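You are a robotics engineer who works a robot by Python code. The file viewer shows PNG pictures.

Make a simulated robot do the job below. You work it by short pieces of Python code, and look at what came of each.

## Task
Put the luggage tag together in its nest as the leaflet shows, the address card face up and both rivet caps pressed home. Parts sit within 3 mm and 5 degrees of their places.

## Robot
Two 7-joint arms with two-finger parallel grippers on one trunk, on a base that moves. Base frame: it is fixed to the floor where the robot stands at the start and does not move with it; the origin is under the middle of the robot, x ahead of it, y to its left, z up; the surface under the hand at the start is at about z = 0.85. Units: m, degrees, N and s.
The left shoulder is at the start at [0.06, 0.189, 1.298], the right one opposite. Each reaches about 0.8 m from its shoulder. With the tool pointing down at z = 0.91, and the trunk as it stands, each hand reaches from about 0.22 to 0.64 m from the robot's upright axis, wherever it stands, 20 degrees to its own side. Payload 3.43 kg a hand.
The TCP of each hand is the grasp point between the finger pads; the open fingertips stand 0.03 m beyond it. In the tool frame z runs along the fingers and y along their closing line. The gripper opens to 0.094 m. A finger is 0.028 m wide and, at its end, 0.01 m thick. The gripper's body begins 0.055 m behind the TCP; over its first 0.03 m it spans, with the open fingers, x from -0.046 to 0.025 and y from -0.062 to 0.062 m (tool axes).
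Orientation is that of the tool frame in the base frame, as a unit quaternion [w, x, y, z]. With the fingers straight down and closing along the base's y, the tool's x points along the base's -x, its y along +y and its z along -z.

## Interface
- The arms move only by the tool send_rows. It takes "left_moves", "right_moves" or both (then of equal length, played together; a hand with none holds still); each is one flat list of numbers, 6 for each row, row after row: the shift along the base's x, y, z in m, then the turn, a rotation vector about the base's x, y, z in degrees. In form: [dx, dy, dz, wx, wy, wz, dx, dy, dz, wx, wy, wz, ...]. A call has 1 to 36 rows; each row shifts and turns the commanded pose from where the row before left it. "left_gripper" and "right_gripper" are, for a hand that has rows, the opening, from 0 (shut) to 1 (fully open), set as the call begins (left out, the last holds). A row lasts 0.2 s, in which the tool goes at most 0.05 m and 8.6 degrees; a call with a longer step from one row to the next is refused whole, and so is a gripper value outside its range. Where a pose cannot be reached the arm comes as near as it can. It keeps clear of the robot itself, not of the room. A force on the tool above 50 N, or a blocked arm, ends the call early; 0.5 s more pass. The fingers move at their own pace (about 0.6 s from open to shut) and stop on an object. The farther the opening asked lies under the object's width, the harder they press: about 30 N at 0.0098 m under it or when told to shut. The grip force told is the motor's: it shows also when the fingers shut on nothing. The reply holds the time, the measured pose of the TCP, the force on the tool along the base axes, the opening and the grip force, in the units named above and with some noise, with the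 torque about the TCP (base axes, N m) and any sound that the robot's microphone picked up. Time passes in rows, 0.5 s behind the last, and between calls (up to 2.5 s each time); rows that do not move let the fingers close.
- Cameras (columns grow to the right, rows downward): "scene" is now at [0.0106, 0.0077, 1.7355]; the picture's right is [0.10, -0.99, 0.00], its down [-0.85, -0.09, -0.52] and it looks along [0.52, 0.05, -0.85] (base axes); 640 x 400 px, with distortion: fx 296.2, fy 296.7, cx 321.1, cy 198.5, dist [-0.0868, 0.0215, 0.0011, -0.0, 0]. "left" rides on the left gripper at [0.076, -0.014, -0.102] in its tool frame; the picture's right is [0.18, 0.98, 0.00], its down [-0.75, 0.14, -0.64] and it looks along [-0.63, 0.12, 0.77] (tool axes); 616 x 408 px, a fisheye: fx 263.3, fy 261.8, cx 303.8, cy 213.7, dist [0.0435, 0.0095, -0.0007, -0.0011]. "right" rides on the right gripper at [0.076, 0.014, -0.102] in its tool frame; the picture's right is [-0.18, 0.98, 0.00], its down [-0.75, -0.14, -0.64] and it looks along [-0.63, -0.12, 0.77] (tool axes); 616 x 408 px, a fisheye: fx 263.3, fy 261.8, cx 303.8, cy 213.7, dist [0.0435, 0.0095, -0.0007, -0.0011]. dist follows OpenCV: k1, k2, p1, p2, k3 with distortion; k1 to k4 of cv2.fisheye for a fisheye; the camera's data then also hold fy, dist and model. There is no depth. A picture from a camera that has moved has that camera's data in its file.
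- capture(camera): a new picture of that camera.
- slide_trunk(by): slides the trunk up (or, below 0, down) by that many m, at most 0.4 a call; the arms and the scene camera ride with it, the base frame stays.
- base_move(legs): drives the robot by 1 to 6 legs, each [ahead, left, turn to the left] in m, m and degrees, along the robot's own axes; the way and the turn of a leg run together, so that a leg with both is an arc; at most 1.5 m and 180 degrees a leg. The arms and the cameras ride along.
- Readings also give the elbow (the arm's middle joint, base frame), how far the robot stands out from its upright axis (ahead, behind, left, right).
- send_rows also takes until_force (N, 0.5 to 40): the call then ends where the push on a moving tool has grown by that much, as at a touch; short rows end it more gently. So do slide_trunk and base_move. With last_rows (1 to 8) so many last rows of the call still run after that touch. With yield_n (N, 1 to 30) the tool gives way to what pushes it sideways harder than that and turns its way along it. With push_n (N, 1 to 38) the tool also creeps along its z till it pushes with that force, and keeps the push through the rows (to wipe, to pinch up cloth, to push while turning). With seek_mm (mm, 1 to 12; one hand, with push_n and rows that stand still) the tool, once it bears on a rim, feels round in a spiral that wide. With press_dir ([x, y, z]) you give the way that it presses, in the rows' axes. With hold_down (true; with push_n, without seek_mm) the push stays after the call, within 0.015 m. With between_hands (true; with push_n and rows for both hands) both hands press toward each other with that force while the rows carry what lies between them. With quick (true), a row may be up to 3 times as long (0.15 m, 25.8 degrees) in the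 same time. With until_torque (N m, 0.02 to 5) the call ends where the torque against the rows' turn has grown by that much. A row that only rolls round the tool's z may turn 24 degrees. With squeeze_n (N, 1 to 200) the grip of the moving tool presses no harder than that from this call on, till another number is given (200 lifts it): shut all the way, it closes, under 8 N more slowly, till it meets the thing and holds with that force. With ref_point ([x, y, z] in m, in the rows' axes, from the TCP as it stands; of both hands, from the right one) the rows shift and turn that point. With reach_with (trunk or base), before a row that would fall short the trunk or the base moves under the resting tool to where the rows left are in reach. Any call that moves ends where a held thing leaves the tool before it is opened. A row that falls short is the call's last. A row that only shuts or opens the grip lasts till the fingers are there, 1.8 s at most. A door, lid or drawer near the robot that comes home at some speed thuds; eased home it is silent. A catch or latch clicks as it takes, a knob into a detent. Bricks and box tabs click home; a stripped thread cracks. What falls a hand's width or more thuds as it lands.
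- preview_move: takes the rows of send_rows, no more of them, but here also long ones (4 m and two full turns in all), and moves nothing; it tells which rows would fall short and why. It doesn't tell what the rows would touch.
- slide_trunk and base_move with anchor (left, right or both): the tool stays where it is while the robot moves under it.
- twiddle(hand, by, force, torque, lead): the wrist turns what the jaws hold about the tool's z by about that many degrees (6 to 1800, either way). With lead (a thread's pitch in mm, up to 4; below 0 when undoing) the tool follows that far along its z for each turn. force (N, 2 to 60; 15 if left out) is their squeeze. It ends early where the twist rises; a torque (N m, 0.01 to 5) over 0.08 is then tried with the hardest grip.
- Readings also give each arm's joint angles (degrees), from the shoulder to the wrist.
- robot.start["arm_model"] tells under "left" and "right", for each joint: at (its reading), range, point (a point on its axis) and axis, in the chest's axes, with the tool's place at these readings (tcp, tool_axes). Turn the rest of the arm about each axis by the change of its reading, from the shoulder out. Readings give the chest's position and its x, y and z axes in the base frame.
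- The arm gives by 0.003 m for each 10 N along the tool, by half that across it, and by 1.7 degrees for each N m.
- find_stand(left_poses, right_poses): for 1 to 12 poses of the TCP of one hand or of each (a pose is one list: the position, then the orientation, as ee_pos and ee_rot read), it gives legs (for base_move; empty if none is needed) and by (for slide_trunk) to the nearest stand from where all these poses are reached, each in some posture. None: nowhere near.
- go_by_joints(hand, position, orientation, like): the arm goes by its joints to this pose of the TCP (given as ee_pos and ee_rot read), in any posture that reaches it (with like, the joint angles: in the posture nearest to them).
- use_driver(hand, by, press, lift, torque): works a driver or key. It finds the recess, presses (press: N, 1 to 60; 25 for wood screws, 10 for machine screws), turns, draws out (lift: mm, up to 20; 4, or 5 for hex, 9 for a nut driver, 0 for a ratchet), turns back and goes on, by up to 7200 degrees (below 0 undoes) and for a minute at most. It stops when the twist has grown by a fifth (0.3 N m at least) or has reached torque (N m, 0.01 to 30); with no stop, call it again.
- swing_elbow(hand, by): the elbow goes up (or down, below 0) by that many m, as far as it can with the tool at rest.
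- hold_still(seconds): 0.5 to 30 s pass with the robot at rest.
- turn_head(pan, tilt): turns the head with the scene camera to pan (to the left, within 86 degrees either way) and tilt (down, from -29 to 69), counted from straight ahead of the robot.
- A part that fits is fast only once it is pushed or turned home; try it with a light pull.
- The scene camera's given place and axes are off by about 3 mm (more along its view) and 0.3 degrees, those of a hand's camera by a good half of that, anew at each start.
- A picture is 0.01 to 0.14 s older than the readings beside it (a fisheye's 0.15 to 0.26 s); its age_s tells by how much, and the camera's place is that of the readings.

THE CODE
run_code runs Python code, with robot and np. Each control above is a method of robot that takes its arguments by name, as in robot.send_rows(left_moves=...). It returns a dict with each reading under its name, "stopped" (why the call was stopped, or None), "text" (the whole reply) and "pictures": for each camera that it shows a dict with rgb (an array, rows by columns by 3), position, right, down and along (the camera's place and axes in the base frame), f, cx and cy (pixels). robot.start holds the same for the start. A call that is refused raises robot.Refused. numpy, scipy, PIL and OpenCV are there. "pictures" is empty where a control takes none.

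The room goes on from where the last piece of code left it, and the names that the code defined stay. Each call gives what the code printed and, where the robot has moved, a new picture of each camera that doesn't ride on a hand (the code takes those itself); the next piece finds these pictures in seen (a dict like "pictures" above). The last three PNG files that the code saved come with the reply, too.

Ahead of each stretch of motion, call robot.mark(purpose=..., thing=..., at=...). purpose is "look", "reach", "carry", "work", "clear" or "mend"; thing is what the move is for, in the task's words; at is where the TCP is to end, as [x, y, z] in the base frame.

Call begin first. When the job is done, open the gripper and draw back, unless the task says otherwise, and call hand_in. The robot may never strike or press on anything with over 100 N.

Request:
begin()

```text
The code runs in /workdir/runs/start0.
time_s: 0.0
left_ee_pos: [0.4791, 0.2179, 1.1256]
left_ee_rot: [-0.001, 0.0, 1.0, -0.001]
left_contact_force: [-0.5, 0.6, 0.0]
left_wrist_torque: [-0.01, 0.0, -0.01]
left_opening: 0.0942
left_gripper_force: 0.0
left_joint angles: [3.9, 34.6, 7.9, 98.7, 0.0, 38.8, -3.9]
left_elbow: [0.282, 0.2039, 1.5221]
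right_ee_pos: [0.338, -0.0905, 1.186]
right_ee_rot: [0.0, -0.001, 1.0, 0.0]
right_contact_force: [-0.7, 0.6, -0.4]
right_wrist_torque: [-0.01, -0.01, 0.0]
right_opening: 0.0942
right_gripper_force: 0.2
right_joint angles: [-19.5, 6.4, 14.9, 123.1, 0.0, 35.6, 19.5]
right_elbow: [0.1616, -0.1555, 1.5928]
trunk travel left (down, up): [-0.87, 0.12]
robot x, y, heading: [-0.0002, -0.004, 0.1]
stands out: [0.527, 0.23, 0.28, 0.272]
chest position: [0.0013, 0.0002, 1.2974]
chest axes: [[1.0, 0.0, -0.0015], [0.0, 1.0, -0.0003], [0.0015, 0.0003, 1.0]]
head pan, tilt: [5.9, 58.5]
at 0 s; pictures: scene
```

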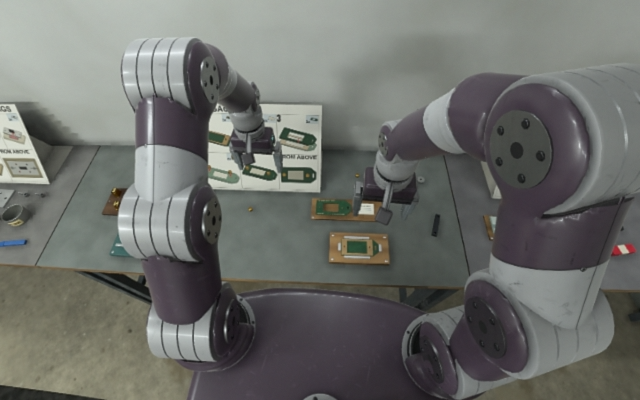

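```python
from PIL import Image
import cv2
print(robot.start.keys())
P={}
for c in ['scene','left','right']:
    r=robot.capture(camera=c)
    p=r['pictures'][c]; P[c]=p
    print(c,{k:v for k,v in p.items() if k!='rgb'})
    im=Image.fromarray(p['rgb']); im=im.resize((im.width*2,im.height*2),Image.LANCZOS); im.save(c+'.png')
print(robot.start['arm_model'])
```

```text
dict_keys(['stopped', 'text', 'time_s', 'left_ee_pos', 'left_ee_rot', 'left_contact_force', 'left_wrist_torque', 'left_opening', 'left_gripper_force', 'left_joint angles', 'left_elbow', 'right_ee_pos', 'right_ee_rot', 'right_contact_force', 'right_wrist_torque', 'right_opening', 'right_gripper_force', 'right_joint angles', 'right_elbow', 'trunk travel left (down, up)', 'robot x, y, heading', 'stands out', 'chest position', 'chest axes', 'head pan, tilt', 'pictures', 'arm_model'])
scene {'position': array([0.0106, 0.0077, 1.7355]), 'right': array([ 1.036e-01, -9.946e-01,  2.000e-04]), 'down': array([-0.8491, -0.0886, -0.5208]), 'along': array([ 0.518 ,  0.0538, -0.8537]), 'f': 296.2, 'cx': 321.1, 'cy': 198.5, 'fy': 296.7, 'dist': array([-0.0868,  0.0215,  0.0011, -0.    ,  0.    ]), 'model': 'radial', 'age_s': 0.036}
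left {'position': array([0.4056, 0.2037, 1.2287]), 'right': array([-1.846e-01,  9.828e-01, -8.000e-04]), 'down': array([0.7541, 0.1422, 0.6412]), 'along': array([ 0.6303,  0.1177, -0.7674]), 'f': 263.3, 'cx': 303.8, 'cy': 213.7, 'fy': 261.8, 'dist': array([ 0.0435,  0.0095, -0.0007, -0.0011]), 'model': 'fisheye', 'age_s': 0.185}
right {'position': array([ 0.2622, -0.0762,  1.289 ]), 'right': array([ 0.1837,  0.983 , -0.0015]), 'down': array([ 0.7539, -0.1398,  0.642 ]), 'along': array([ 0.6309, -0.119 , -0.7667]), 'f': 263.3, 'cx': 303.8, 'cy': 213.7, 'fy': 261.8, 'dist': array([ 0.0435,  0.0095, -0.0007, -0.0011]), 'model': 'fisheye', 'age_s': 0.19}
{'left': {'at': [3.89, 34.61, 7.89, 98.65, 0.0, 38.83, -3.9], 'range': [[-129.0, 129.0], [-18.0, 155.0], [-26.0, 95.0], [2.0, 147.0], [-164.0, 164.0], [-115.0, 55.0], [-172.0, 172.0]], 'point': [[0.0582, 0.1884, -0.0994], [0.058, 0.1884, 0.0006], [0.1478, 0.1945, 0.1314], [0.2802, 0.2034, 0.2252], [0.3614, 0.209, 0.1797], [0.4767, 0.2168, 0.0366], [0.4768, 0.2169, -0.0334]], 'axis': [[-0.0015, -0.0003, 1.0], [-0.0678, 0.9977, 0.0002], [-0.0678, 0.9977, 0.0002], [-0.0678, 0.9977, 0.0002], [-0.627, -0.0428, 0.7778], [-0.0678, 0.9977, 0.0002], [-0.0019, -0.0003, 1.0]], 'slides': [False, False, False, False, False, False, False], 'tcp': [0.4771, 0.2169, -0.1684], 'tool_axes': [[-1.0, 0.0001, -0.0019], [0.0001, 1.0, 0.0003], [0.0019, 0.0003, -1.0]]}, 'right': {'at': [-19.54, 6.36, 14.88, 123.09, -0.02, 35.64, 19.55], 'range': [[-129.0, 129.0], [-18.0, 155.0], [-26.0, 95.0], [2.0, 147.0], [-164.0, 164.0], [-115.0, 55.0], [-172.0, 172.0]], 'point': [[0.0582, -0.1892, -0.0996], [0.058, -0.1893, 0.0004], [0.0744, -0.1834, 0.1582], [0.1588, -0.1534, 0.2938], [0.233, -0.1271, 0.2438], [0.3343, -0.0912, 0.0946], [0.3345, -0.0912, 0.0246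]], 'axis': [[0.0015, 0.0003, -1.0], [-0.3344, 0.9424, -0.0002], [-0.3344, 0.9424, -0.0002], [-0.3344, 0.9424, -0.0002], [0.5508, 0.1953, -0.8114], [-0.3347, 0.9423, -0.0004], [0.0021, 0.0004, -1.0]], 'slides': [False, False, False, False, False, False, False], 'tcp': [0.3348, -0.0911, -0.1104], 'tool_axes': [[-1.0, 0.0, -0.0021], [0.0, 1.0, 0.0004], [0.0021, 0.0004, -1.0]]}}
at 0 s; pictures: scene.png, left.png, right.png
```

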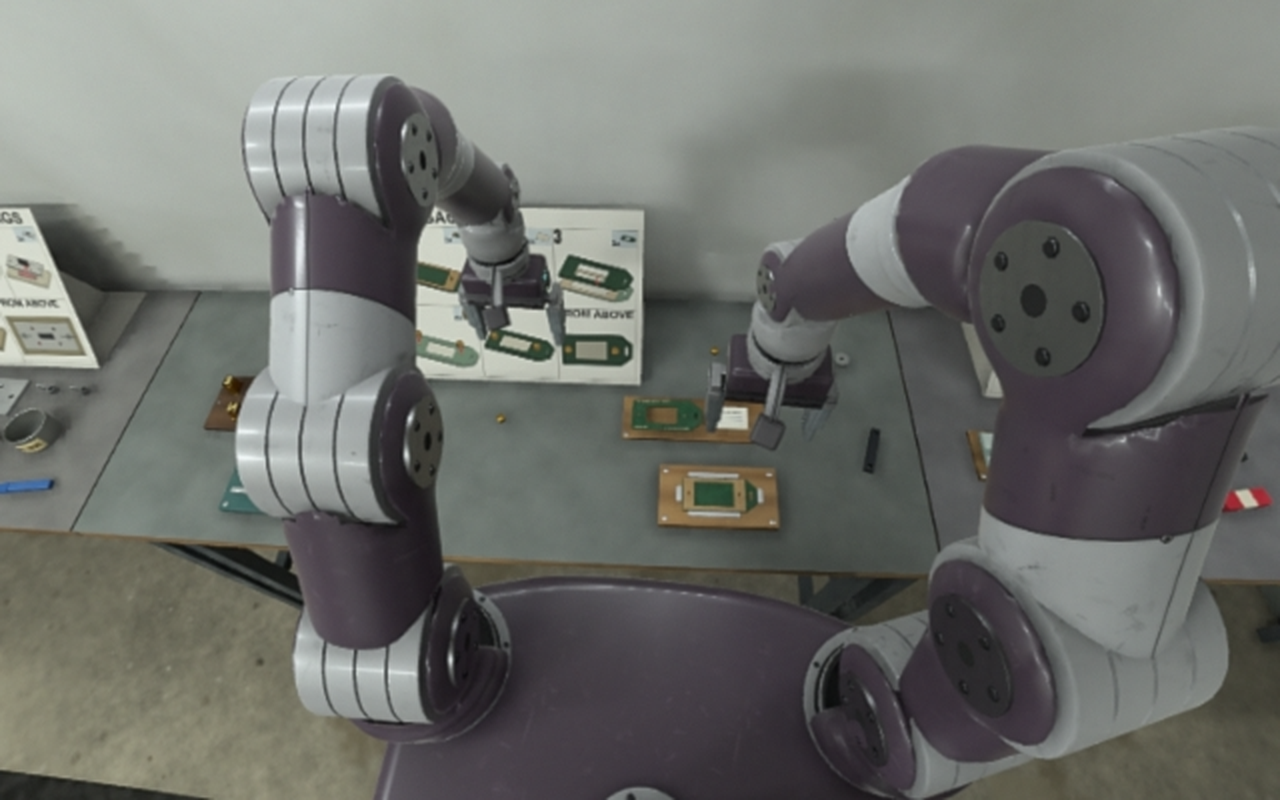

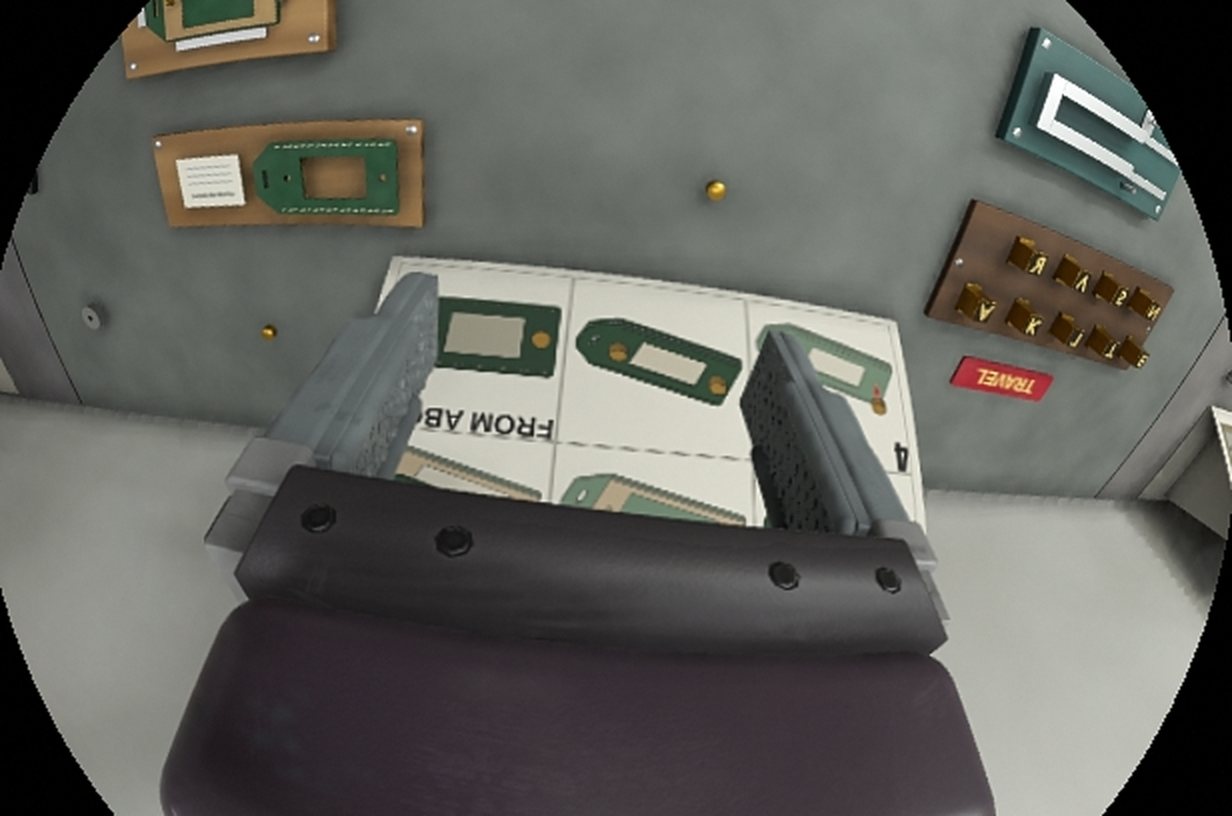

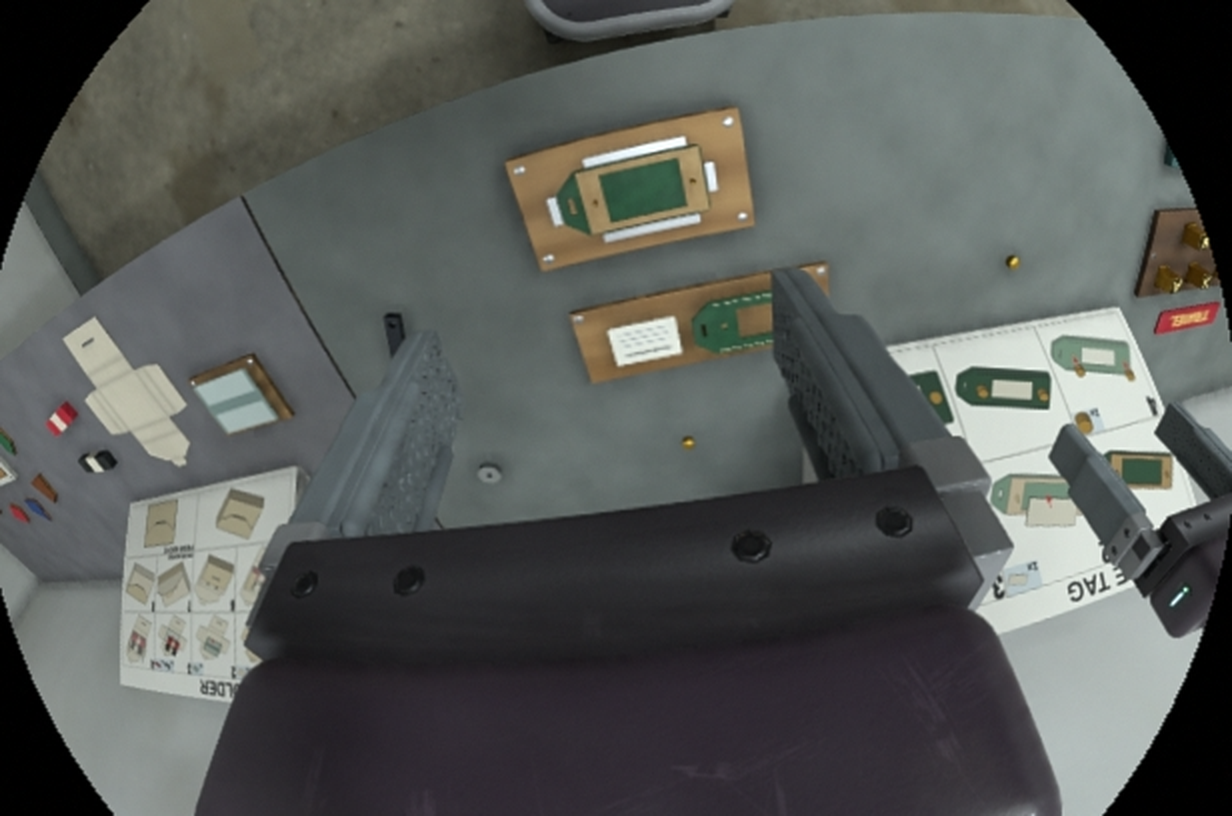

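```python
from scipy.spatial.transform import Rotation as Rot
def cap(c,n=1):
    ps=[robot.capture(camera=c)['pictures'][c] for _ in range(n)]
    p=dict(ps[-1]); p['rgb']=np.mean([q['rgb'].astype(np.float32) for q in ps],0).round().astype(np.uint8)
    for k in ['position','right','down','along']:
        p[k]=np.mean([q[k] for q in ps],0)
    return p
def RM(p):
    R=np.array([p['right'],p['down'],p['along']],float)
    u,s,vt=np.linalg.svd(R); return u@vt
def proj(p,X):
    X=np.asarray(X,float); sh=X.shape[:-1]
    Y=(X.reshape(-1,3)-p['position'])@RM(p).T
    d=p['dist']
    if p['model']=='fisheye':
        r=np.hypot(Y[:,0],Y[:,1])+1e-12; th=np.arctan2(r,Y[:,2])
        td=th*(1+d[0]*th**2+d[1]*th**4+d[2]*th**6+d[3]*th**8)
        x=Y[:,0]/r*td; y=Y[:,1]/r*td
    else:
        a=Y[:,0]/Y[:,2]; b=Y[:,1]/Y[:,2]; r2=a*a+b*b
        k=1+d[0]*r2+d[1]*r2**2+d[4]*r2**3
        x=a*k+2*d[2]*a*b+d[3]*(r2+2*a*a); y=b*k+d[2]*(r2+2*b*b)+2*d[3]*a*b
    return np.stack([x*p['f']+p['cx'],y*p['fy']+p['cy']],-1).reshape(sh+(2,))
def ray(p,uv):
    K=np.array([[p['f'],0,p['cx']],[0,p['fy'],p['cy']],[0,0,1]])
    uv=np.asarray(uv,float).reshape(-1,1,2)
    if p['model']=='fisheye':
        x=(uv[:,0,0]-p['cx'])/p['f']; y=(uv[:,0,1]-p['cy'])/p['fy']; td=np.hypot(x,y)+1e-12; th=td.copy(); d=p['dist']
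        for i in range(20):
            th=td/(1+d[0]*th**2+d[1]*th**4+d[2]*th**6+d[3]*th**8)
        v=np.stack([x/td*np.sin(th),y/td*np.sin(th),np.cos(th)],-1)
    else:
        n=cv2.undistortPoints(uv,K,np.array(p['dist'],float))[:,0]
        v=np.c_[n,np.ones(len(n))]; v/=np.linalg.norm(v,axis=1,keepdims=True)
    return v@RM(p)
def onz(p,uv,z):
    v=ray(p,uv); t=(z-p['position'][2])/v[:,2]
    o=p['position']+v*t[:,None]
    return o[0] if np.ndim(uv)==1 else o
def tri(obs):
    A=np.zeros((3,3)); b=np.zeros(3)
    for p,uv in obs:
        v=ray(p,uv)[0]; M=np.eye(3)-np.outer(v,v); A+=M; b+=M@p['position']
    X=np.linalg.solve(A,b)
    return X,[np.round(proj(p,X)-uv,1) for p,uv in obs]
def crop(p,x0,y0,x1,y1,s,name=None,rot=False,grid=0):
    im=cv2.resize(p['rgb'][y0:y1,x0:x1],None,fx=s,fy=s,interpolation=cv2.INTER_CUBIC)
    if grid:
        for x in range((x0//grid+1)*grid,x1,grid):
            X=int((x-x0+.5)*s); cv2.line(im,(X,0),(X,8),(255,0,0),1); cv2.putText(im,str(x),(X-12,22),0,.4,(255,0,0),1)
        for y in range((y0//grid+1)*grid,y1,grid):
            Y=int((y-y0+.5)*s); cv2.line(im,(0,Y),(8,Y),(255,0,0),1); cv2.putText(im,str(y),(10,Y+4),0,.4,(255,0,0),1)
    if rot: im=im[::-1,::-1]
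    if name: Image.fromarray(np.ascontiguousarray(im)).save(name)
    return im
def ortho(p,xr,yr,z,res=0.00025,name=None,grid=0.01):
    xs=np.arange(xr[1],xr[0],-res); ys=np.arange(yr[1],yr[0],-res)
    Yg,Xg=np.meshgrid(ys,xs)
    uv=proj(p,np.stack([Xg,Yg,np.full_like(Xg,z)],-1)).astype(np.float32)
    im=cv2.remap(p['rgb'],uv[...,0],uv[...,1],cv2.INTER_CUBIC)
    if grid:
        ov=im.copy()
        for x in np.arange(np.ceil(xr[0]/grid)*grid,xr[1],grid):
            r=int(round((xr[1]-x)/res)); cv2.line(ov,(0,r),(im.shape[1],r),(255,0,255),1)
        for y in np.arange(np.ceil(yr[0]/grid)*grid,yr[1],grid):
            c=int(round((yr[1]-y)/res)); cv2.line(ov,(c,0),(c,im.shape[0]),(255,0,255),1)
        im=cv2.addWeighted(im,.8,ov,.2,0)
        for x in np.arange(np.ceil(xr[0]/grid)*grid,xr[1],grid):
            r=int(round((xr[1]-x)/res)); cv2.putText(im,'%d'%round(x*1000),(0,r+4),0,.4,(255,255,0),1)
        for y in np.arange(np.ceil(yr[0]/grid)*grid,yr[1],grid):
            c=int(round((yr[1]-y)/res)); cv2.putText(im,'%d'%round(y*1000),(c-14,12),0,.4,(255,255,0),1)
    if name: Image.fromarray(im).save(name)
    return im
P={c:cap(c,6) for c in ['scene','left','right']}
P0=P
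crop(P['scene'],200,95,330,200,9,'a.png')
crop(P['right'],420,140,616,330,6,'b.png',rot=True)
crop(P['left'],180,120,470,275,4,'c.png',rot=True)
```

```text
at 0 s; pictures: a.png, b.png, c.png
```

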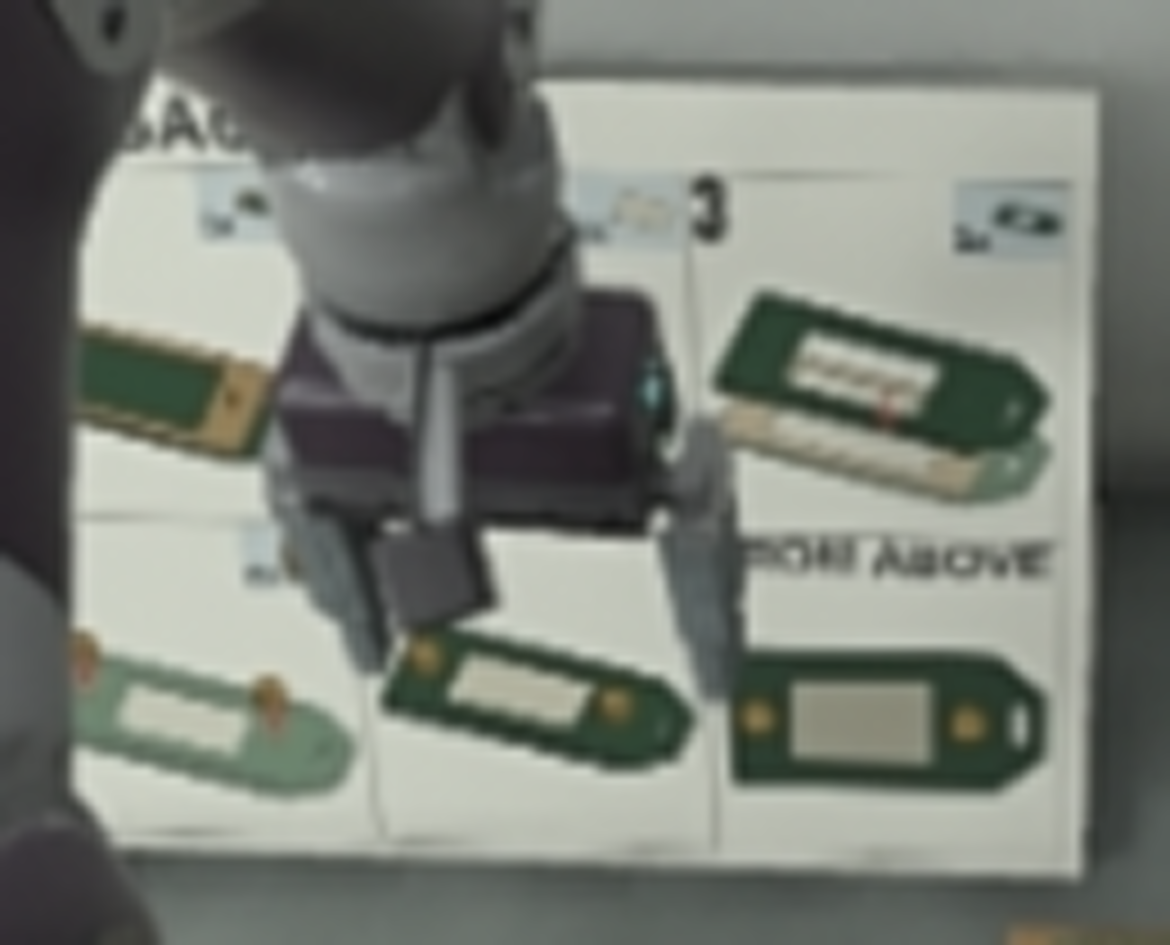

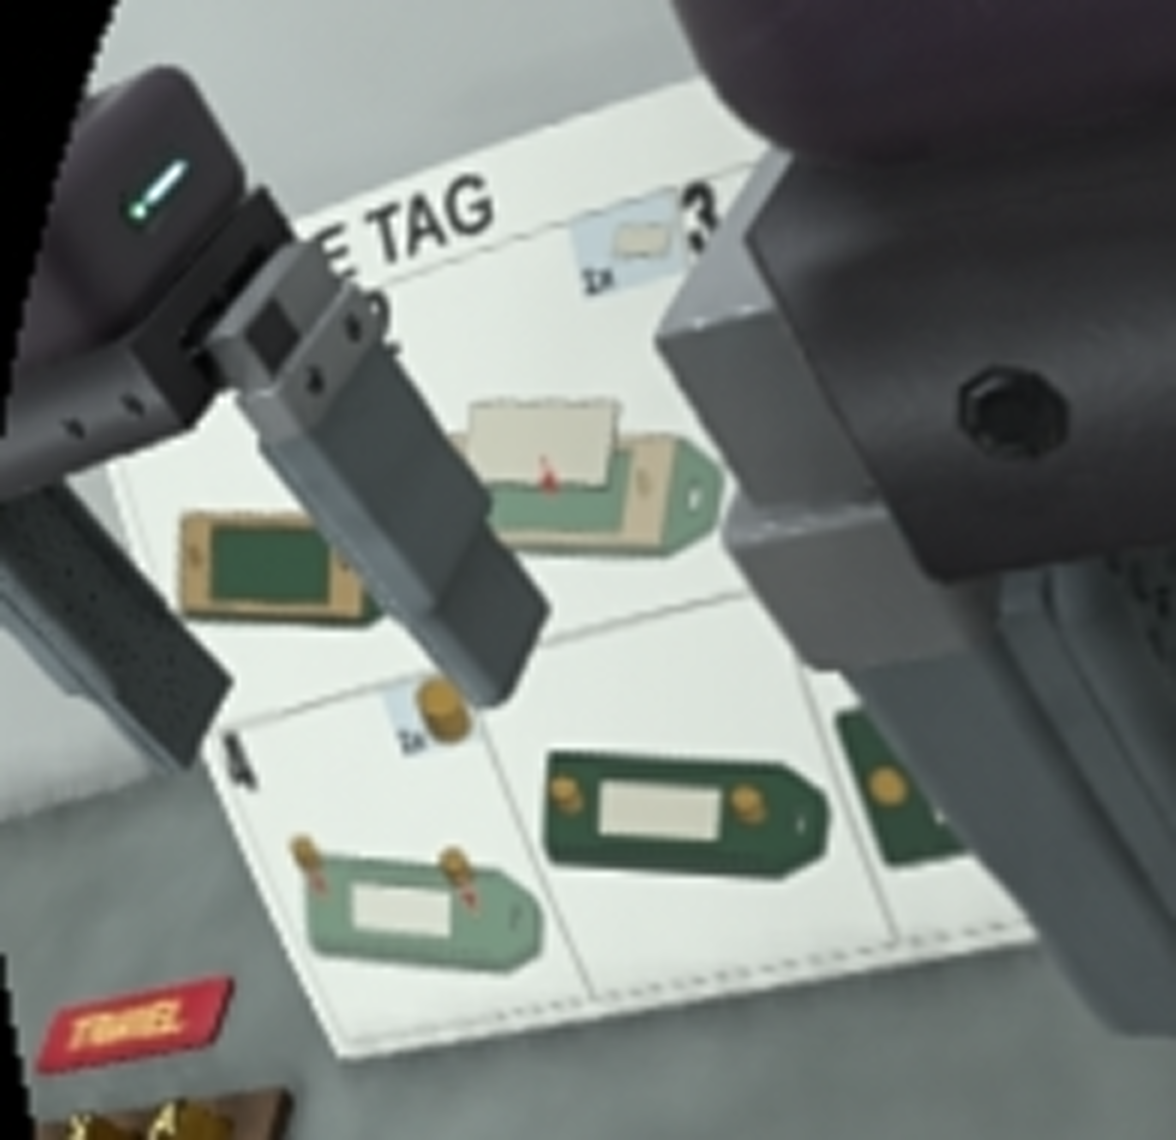

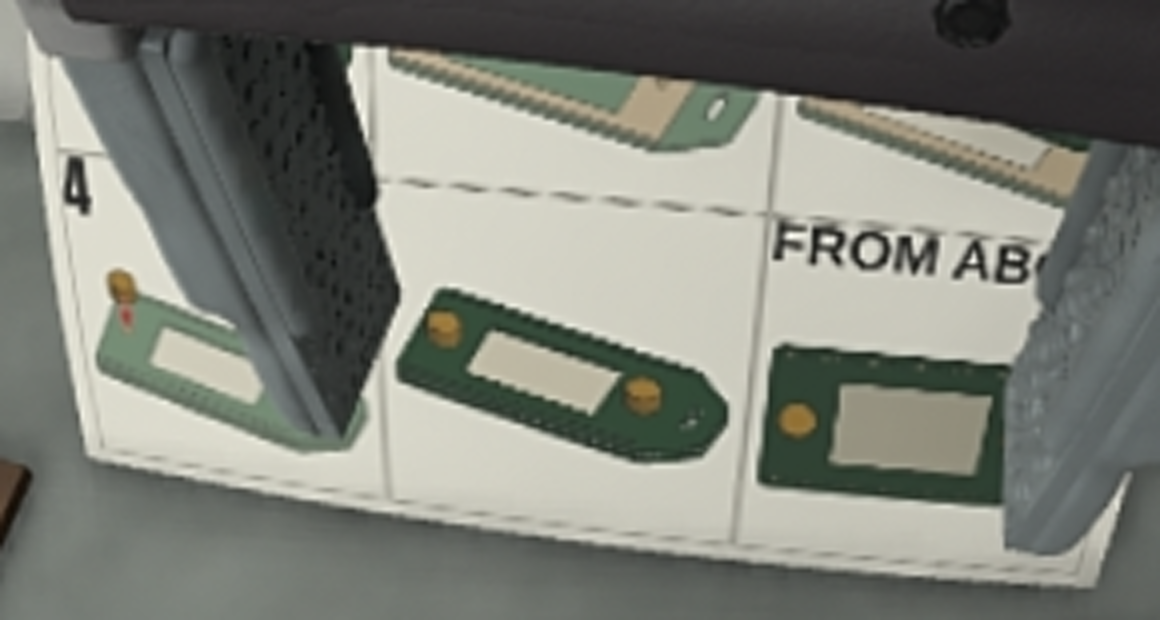

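```python
crop(P['scene'],300,165,430,275,9,'a.png',grid=10)
crop(P['right'],235,45,425,250,6,'b.png',grid=10)
crop(P['left'],35,0,225,180,6,'c.png',grid=10)
```

```text
at 0 s; pictures: a.png, b.png, c.png
```

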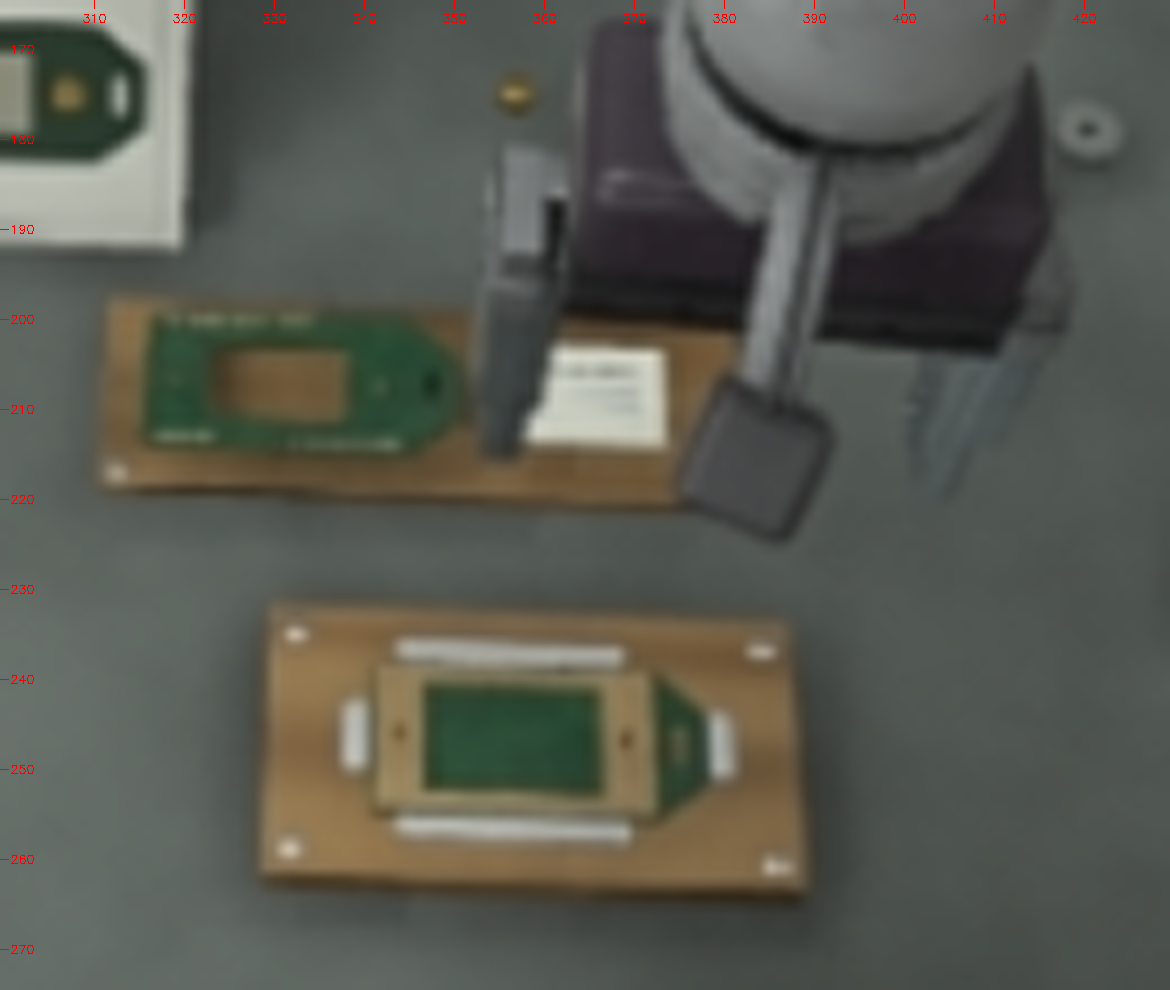

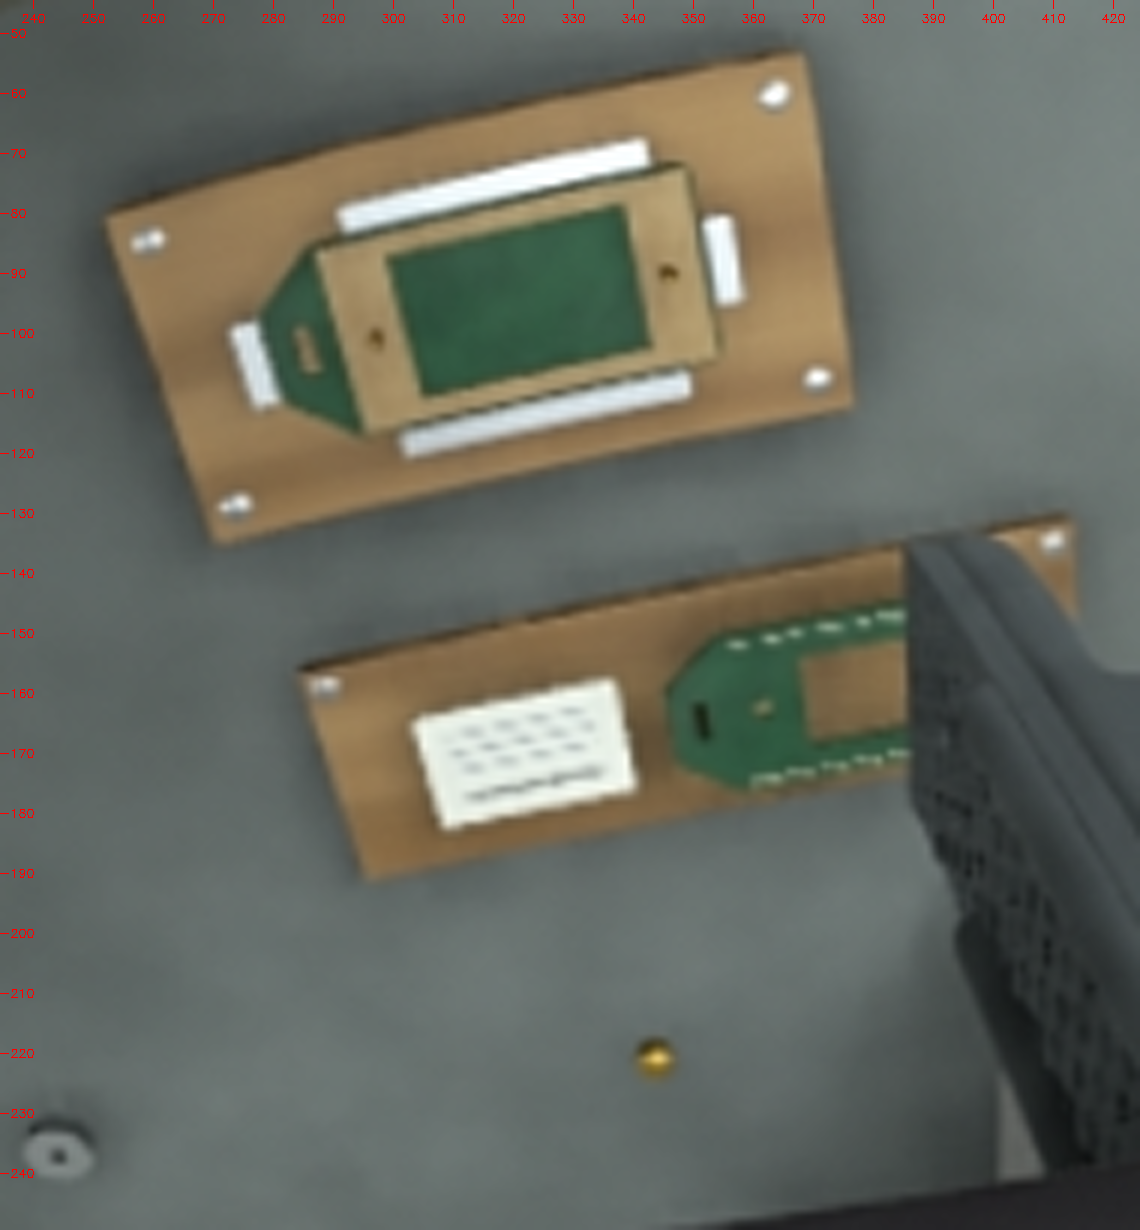

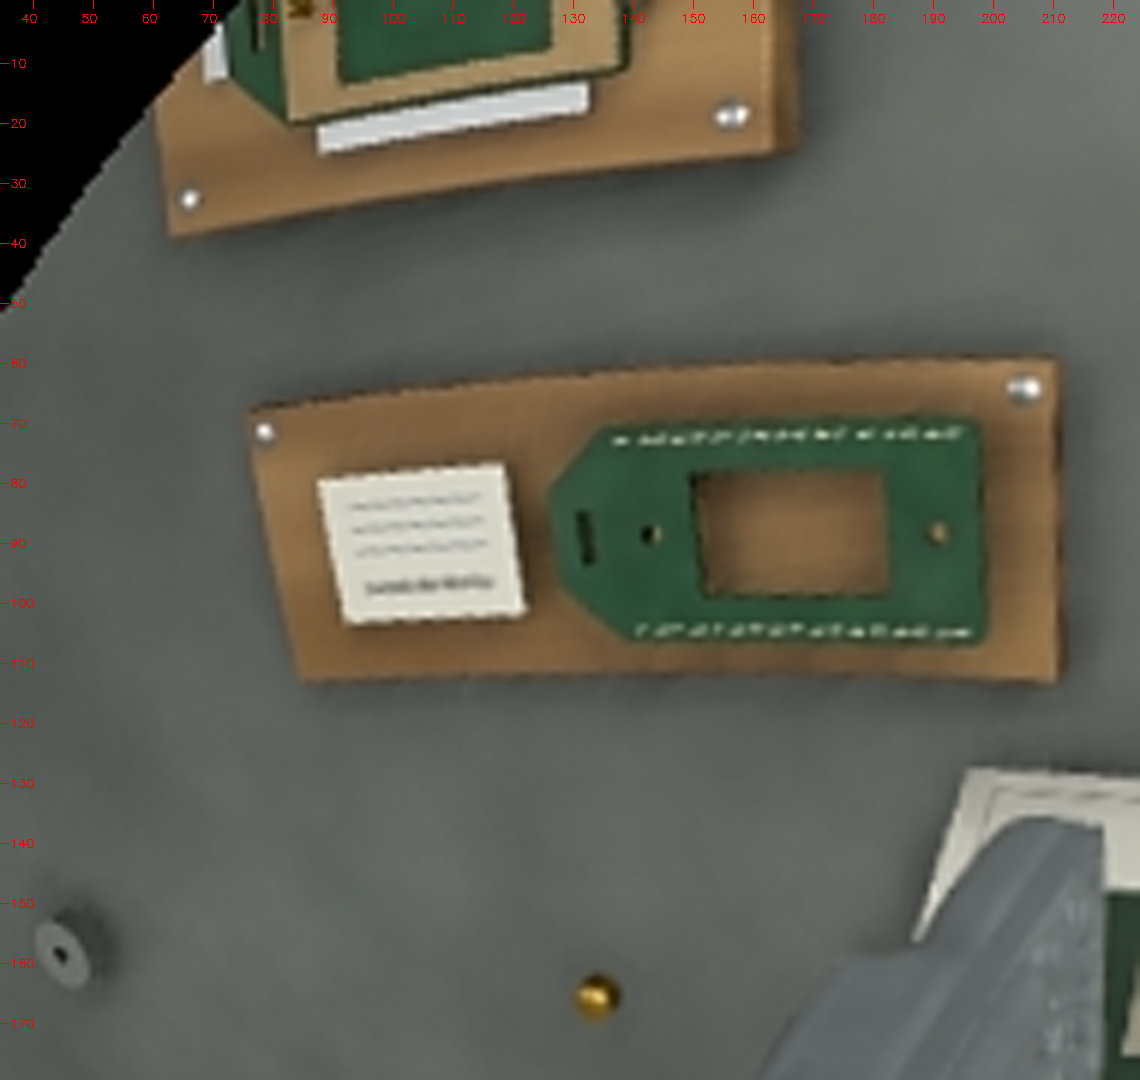

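```python
def S(x,y): return (P0['scene'],np.array([300+(x+.5)/9-.5,165+(y+.5)/9-.5]))
def R_(x,y): return (P0['right'],np.array([235+(x+.5)/6-.5,45+(y+.5)/6-.5]))
def L_(x,y): return (P0['left'],np.array([35+(x+.5)/6-.5,(y+.5)/6-.5]))
np.set_printoptions(precision=4,suppress=True)
pts={
'card near right':[S(669,449),R_(411,719),L_(317,481)],
'card far right':[S(664,350),R_(444,831),L_(345,625)],
'card near left':[R_(614,677),L_(503,463)],
'card far left':[R_(638,789),L_(527,612)],
'capA':[S(516,95),R_(655,1058),L_(597,996)],
'washer':[S(1088,129),R_(58,1156),L_(61,955)],
'tray screw L':[S(117,472),R_(1052,541),L_(1024,388)],
'tray screw R':[R_(325,686),L_(265,432)],
'tray far right':[R_(367,882),L_(301,683)],
'nest screw far L':[S(296,634),R_(817,377),L_(731,115)],
'nest screw far R':[S(761,651),R_(236,504),L_(190,199)],
'nest screw near L':[S(290,849),R_(774,94)],
'nest screw near R':[S(777,867),R_(149,240)],
'cover hole R':[S(380,385),R_(763,708),L_(651,534)],
'cover hole L':[S(175,379),L_(936,532)],
'cover slot':[S(432,385),R_(702,722),L_(586,537)],
'win near R':[S(347,423),R_(799,658),L_(692,473)],
'win far R':[S(347,350),R_(813,741),L_(703,597)],
'pocket far R':[S(601,689),R_(422,398),L_(338,86)],
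'pocket far L':[S(424,684),R_(652,347),L_(552,47)],
'pocket near R':[S(605,797),R_(387,256)],
'pocket near L':[S(423,790),R_(625,205)],
'post R':[S(627,740),R_(376,338)],
'post L':[S(400,732),R_(668,272)],
'frame far L':[S(376,666),R_(718,354),L_(620,64)],
'frame far R':[S(652,673),R_(364,434),L_(290,121)],
'wall far R':[R_(406,458),L_(319,154)],
'wall far L':[R_(691,395),L_(589,110)],
'capB':[(P0['scene'],np.array([250.2,209.2])),(P0['left'],np.array([357.5,94.7])),(P0['right'],np.array([505.8,130.5]))],
}
X0={}
for k,o in pts.items():
    X,e=tri(o); X0[k]=X; print(k,X,e)
```

```text
card near right [ 0.4952 -0.1207  0.8662] [array([ 0.5, -0.2]), array([0.5, 0.6]), array([ 0.6, -1.1])]
card far right [ 0.5361 -0.1178  0.8679] [array([ 0.3, -0. ]), array([0.5, 0.4]), array([ 0.3, -0.6])]
card near left [ 0.4919 -0.0591  0.8656] [array([-0.1,  0.7]), array([ 0.4, -0.8])]
card far left [ 0.5318 -0.056   0.8667] [array([-0.1,  0.4]), array([ 0.2, -0.4])]
capA [ 0.6549 -0.0588  0.858 ] [array([0.6, 0.3]), array([0.8, 0.4]), array([ 0.3, -0.1])]
washer [ 0.6565 -0.2883  0.8664] [array([0.5, 0.4]), array([0.9, 0.4]), array([-0., -0.])]
tray screw L [0.4692 0.0811 0.858 ] [array([ 0.9, -0.2]), array([0.5, 0.8]), array([ 1.8, -1.6])]
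tray screw R [ 0.484  -0.1468  0.8567] [array([-0.1,  0.7]), array([ 0.3, -0.7])]
tray far right [ 0.5582 -0.1487  0.8574] [array([-0. ,  0.4]), array([ 0.2, -0.4])]
nest screw far L [0.4072 0.0095 0.8654] [array([ 0.9, -0.2]), array([0.6, 1.1]), array([ 1.7, -1.9])]
nest screw far R [ 0.4172 -0.1556  0.8656] [array([ 0.8, -0.2]), array([1. , 0.8]), array([ 0.8, -1.5])]
nest screw near L [0.3277 0.0064 0.8588] [array([0.3, 0.4]), array([0.8, 0.5])]
nest screw near R [ 0.3353 -0.1594  0.8692] [array([ 0.5, -0. ]), array([ 0.9, -0.3])]
cover hole R [ 0.5084 -0.0131  0.8695] [array([0.8, 0.2]), array([1. , 0.8]), array([ 0.8, -0.8])]
cover hole L [0.5025 0.0649 0.874 ] [array([ 0.3, -0.4]), array([ 0.7, -1. ])]
cover slot [ 0.5099 -0.0323  0.87  ] [array([0.7, 0.2]), array([1. , 0.7]), array([ 0.6, -0.6])]
win near R [ 0.4929 -0.0015  0.8678] [array([ 0.6, -0.1]), array([0.6, 0.5]), array([ 0.9, -1. ])]
win far R [0.523  0.001  0.8695] [array([ 0.6, -0.1]), array([0.5, 1. ]), array([ 1.1, -1.5])]
pocket far R [ 0.3943 -0.0983  0.8709] [array([ 0.7, -0.1]), array([0.9, 0.8]), array([ 0.9, -1.3])]
pocket far L [ 0.3903 -0.0358  0.8702] [array([ 0.6, -0.1]), array([0.4, 0.8]), array([ 1.1, -1.4])]
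pocket near R [ 0.352  -0.0995  0.8742] [array([0.5, 0.2]), array([1. , 0.1])]
pocket near L [ 0.3503 -0.0372  0.8682] [array([0.3, 0.3]), array([0.7, 0.4])]
post R [ 0.3732 -0.1065  0.8751] [array([0.5, 0.2]), array([1. , 0.1])]
post L [ 0.3705 -0.0281  0.8681] [array([0.3, 0.4]), array([0.9, 0.6])]
frame far L [ 0.3954 -0.0183  0.8692] [array([ 0.5, -0. ]), array([0.3, 1. ]), array([ 1. , -1.3])]
frame far R [ 0.4019 -0.1157  0.87  ] [array([0.6, 0.1]), array([0.9, 0.7]), array([ 0.5, -0.9])]
wall far R [ 0.411  -0.1075  0.8692] [array([-0.2,  0.8]), array([ 0.4, -0.8])]
wall far L [ 0.406  -0.0277  0.8685] [array([-0.2,  0.8]), array([ 0.5, -1. ])]
capB [0.48   0.2989 0.8518] [array([ 0.7, -0.2]), array([ 2.6, -1. ]), array([-0.5,  0.5])]
at 0 s; pictures: none, as the robot has not moved
```

```python
ortho(P0['right'],(0.31,0.58),(-0.19,0.11),0.868,0.00028,'a.png',0.02)
ortho(P0['left'],(0.36,0.58),(-0.19,0.11),0.868,0.00025,'b.png',0.02)
a=crop(P0['left'],342,80,374,110,18)
b=crop(P0['left'],118,150,150,180,18)
Image.fromarray(np.hstack([a,b])).save('c.png')
```

```text
at 0 s; pictures: a.png, b.png, c.png
```

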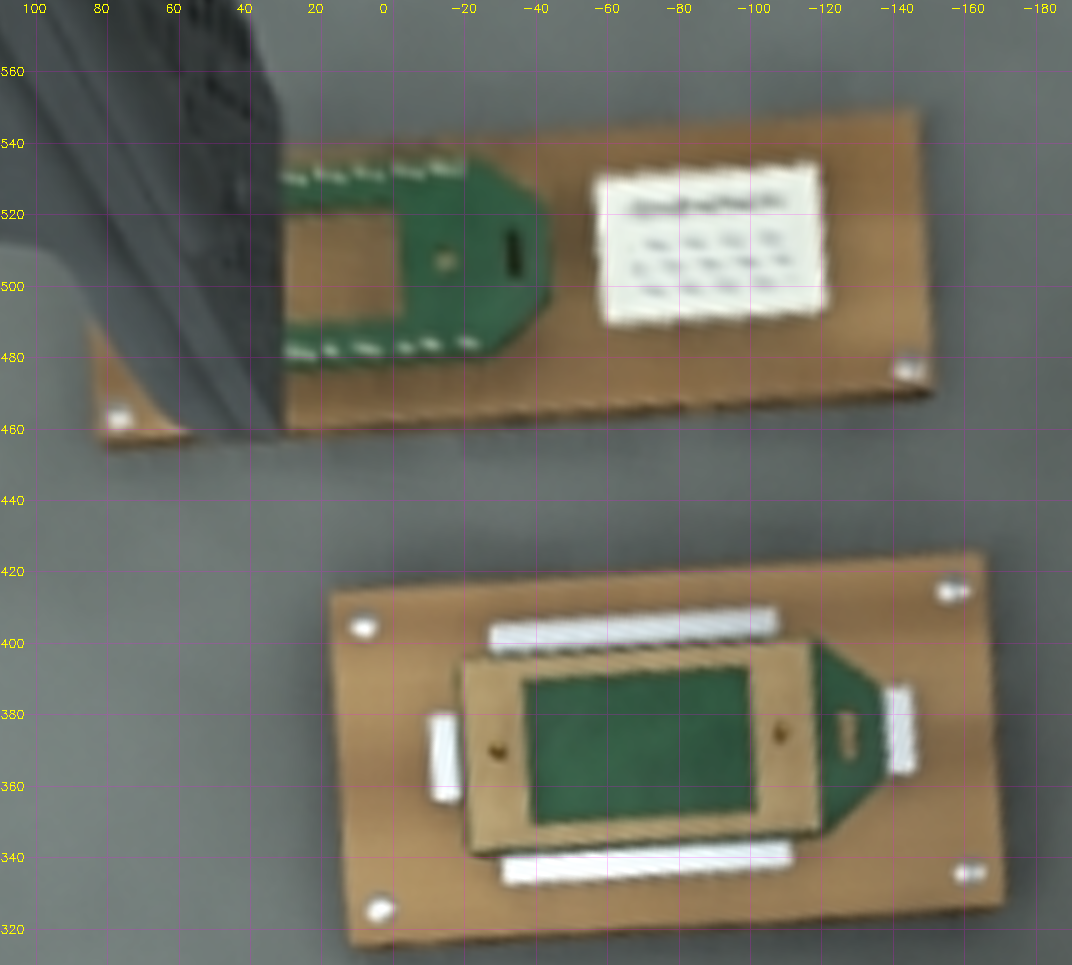

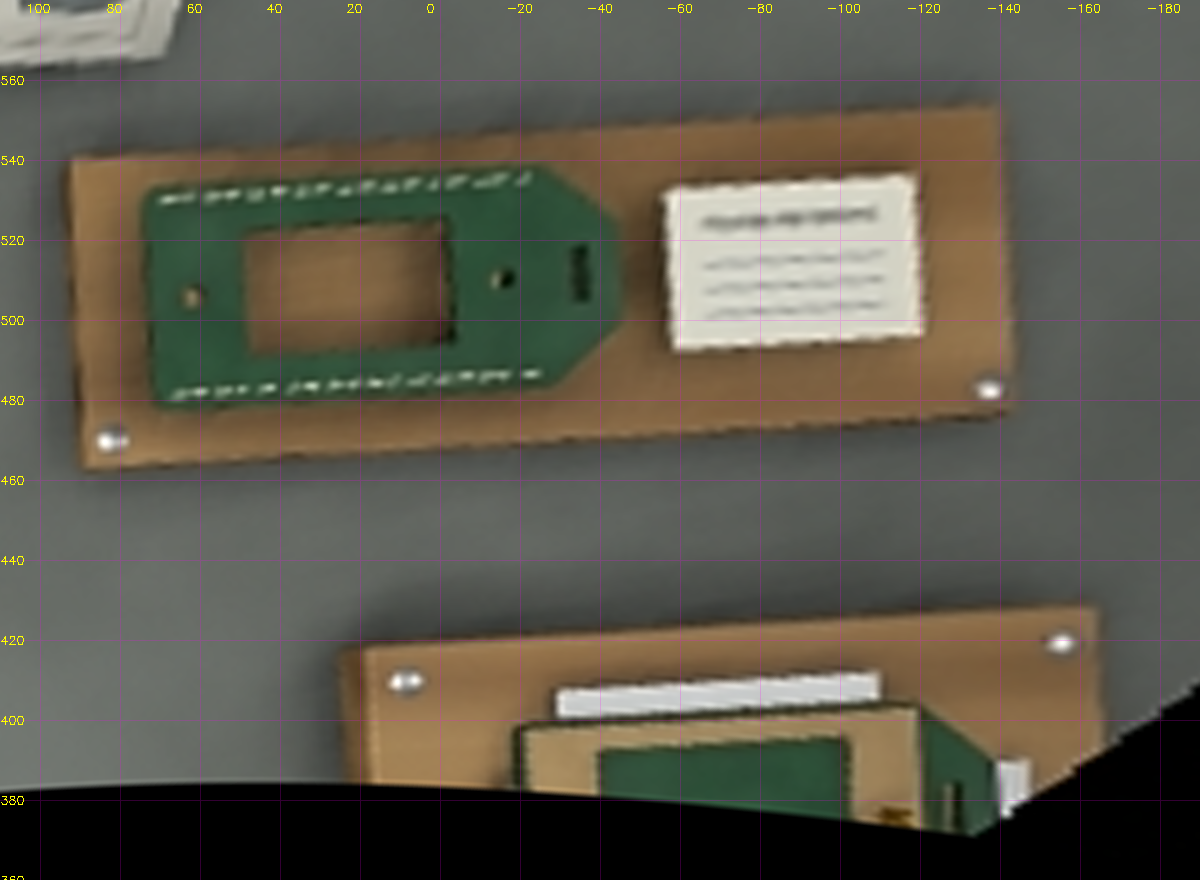

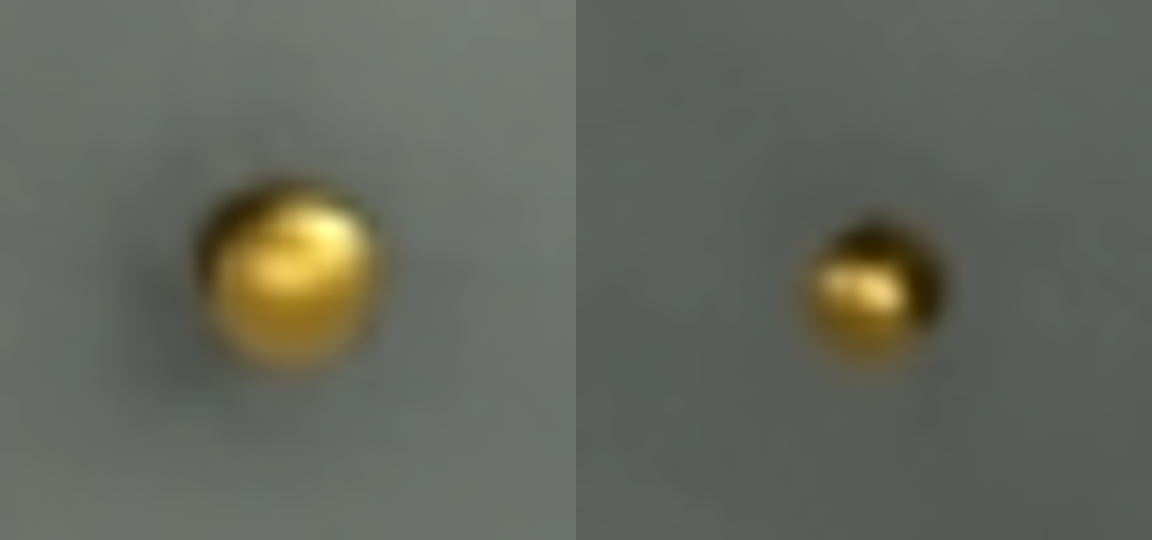

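```python
R_down=Rot.from_quat([0,1,0,0])
def Q(yaw):
    q=(Rot.from_euler('z',yaw,degrees=True)*R_down).as_quat(); return [q[3],q[0],q[1],q[2]]
def RQ(q): return Rot.from_quat([q[1],q[2],q[3],q[0]])
for yw in (93.3,-86.7):
    rp=[[0.513,-0.089,0.895]+Q(yw),[0.372,-0.069,0.90]+Q(yw),[0.372,-0.069,0.96]+Q(yw),[0.506,0.024,0.895]+Q(yw),[0.506,0.024,0.96]+Q(yw)]
    print(yw,robot.find_stand(right_poses=rp)['text'])
    rp+= [[0.655,-0.059,0.882]+Q(0),[0.655,-0.059,0.94]+Q(0),[0.374,-0.108,0.9]+Q(0)]
    print(yw,robot.find_stand(right_poses=rp,left_poses=[[0.48,0.299,0.882]+Q(0),[0.37,-0.029,0.9]+Q(0)])['text'])
print(onz(P0['scene'],[[250,280],[350,284],[450,288]],0.85))
print(onz(P0['right'],[[315,18],[265,2],[365,4]],0.3))
print(onz(P0['scene'],[[320,191.5],[215,189],[436,225]],0.85))
print(tri([(P0['scene'],np.array([322,104.5])),(P0['scene'],np.array([322,104.5]))]) if 0 else '')
crop(P0['right'],230,0,400,60,7,'a.png')
```

```text
93.3 legs: [[0.075, 0.0, 0.0]]
by: 0.0
93.3 legs: [[0.15, 0.15, 0.0]]
by: 0.0
-86.7 legs: [[0.075, 0.0, 0.0]]
by: 0.0
-86.7 legs: [[0.15, 0.15, 0.0]]
by: 0.0
[[ 0.2387  0.2477  0.85  ]
 [ 0.2589 -0.0537  0.85  ]
 [ 0.2745 -0.356   0.85  ]]
[[ 0.2376 -0.035   0.3   ]
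 [ 0.1487 -0.1872  0.3   ]
 [ 0.2109  0.1396  0.3   ]]
[[ 0.5764  0.0704  0.85  ]
 [ 0.5482  0.4489  0.85  ]
 [ 0.4845 -0.3317  0.85  ]]
at 0 s; pictures: scene, a.png
```

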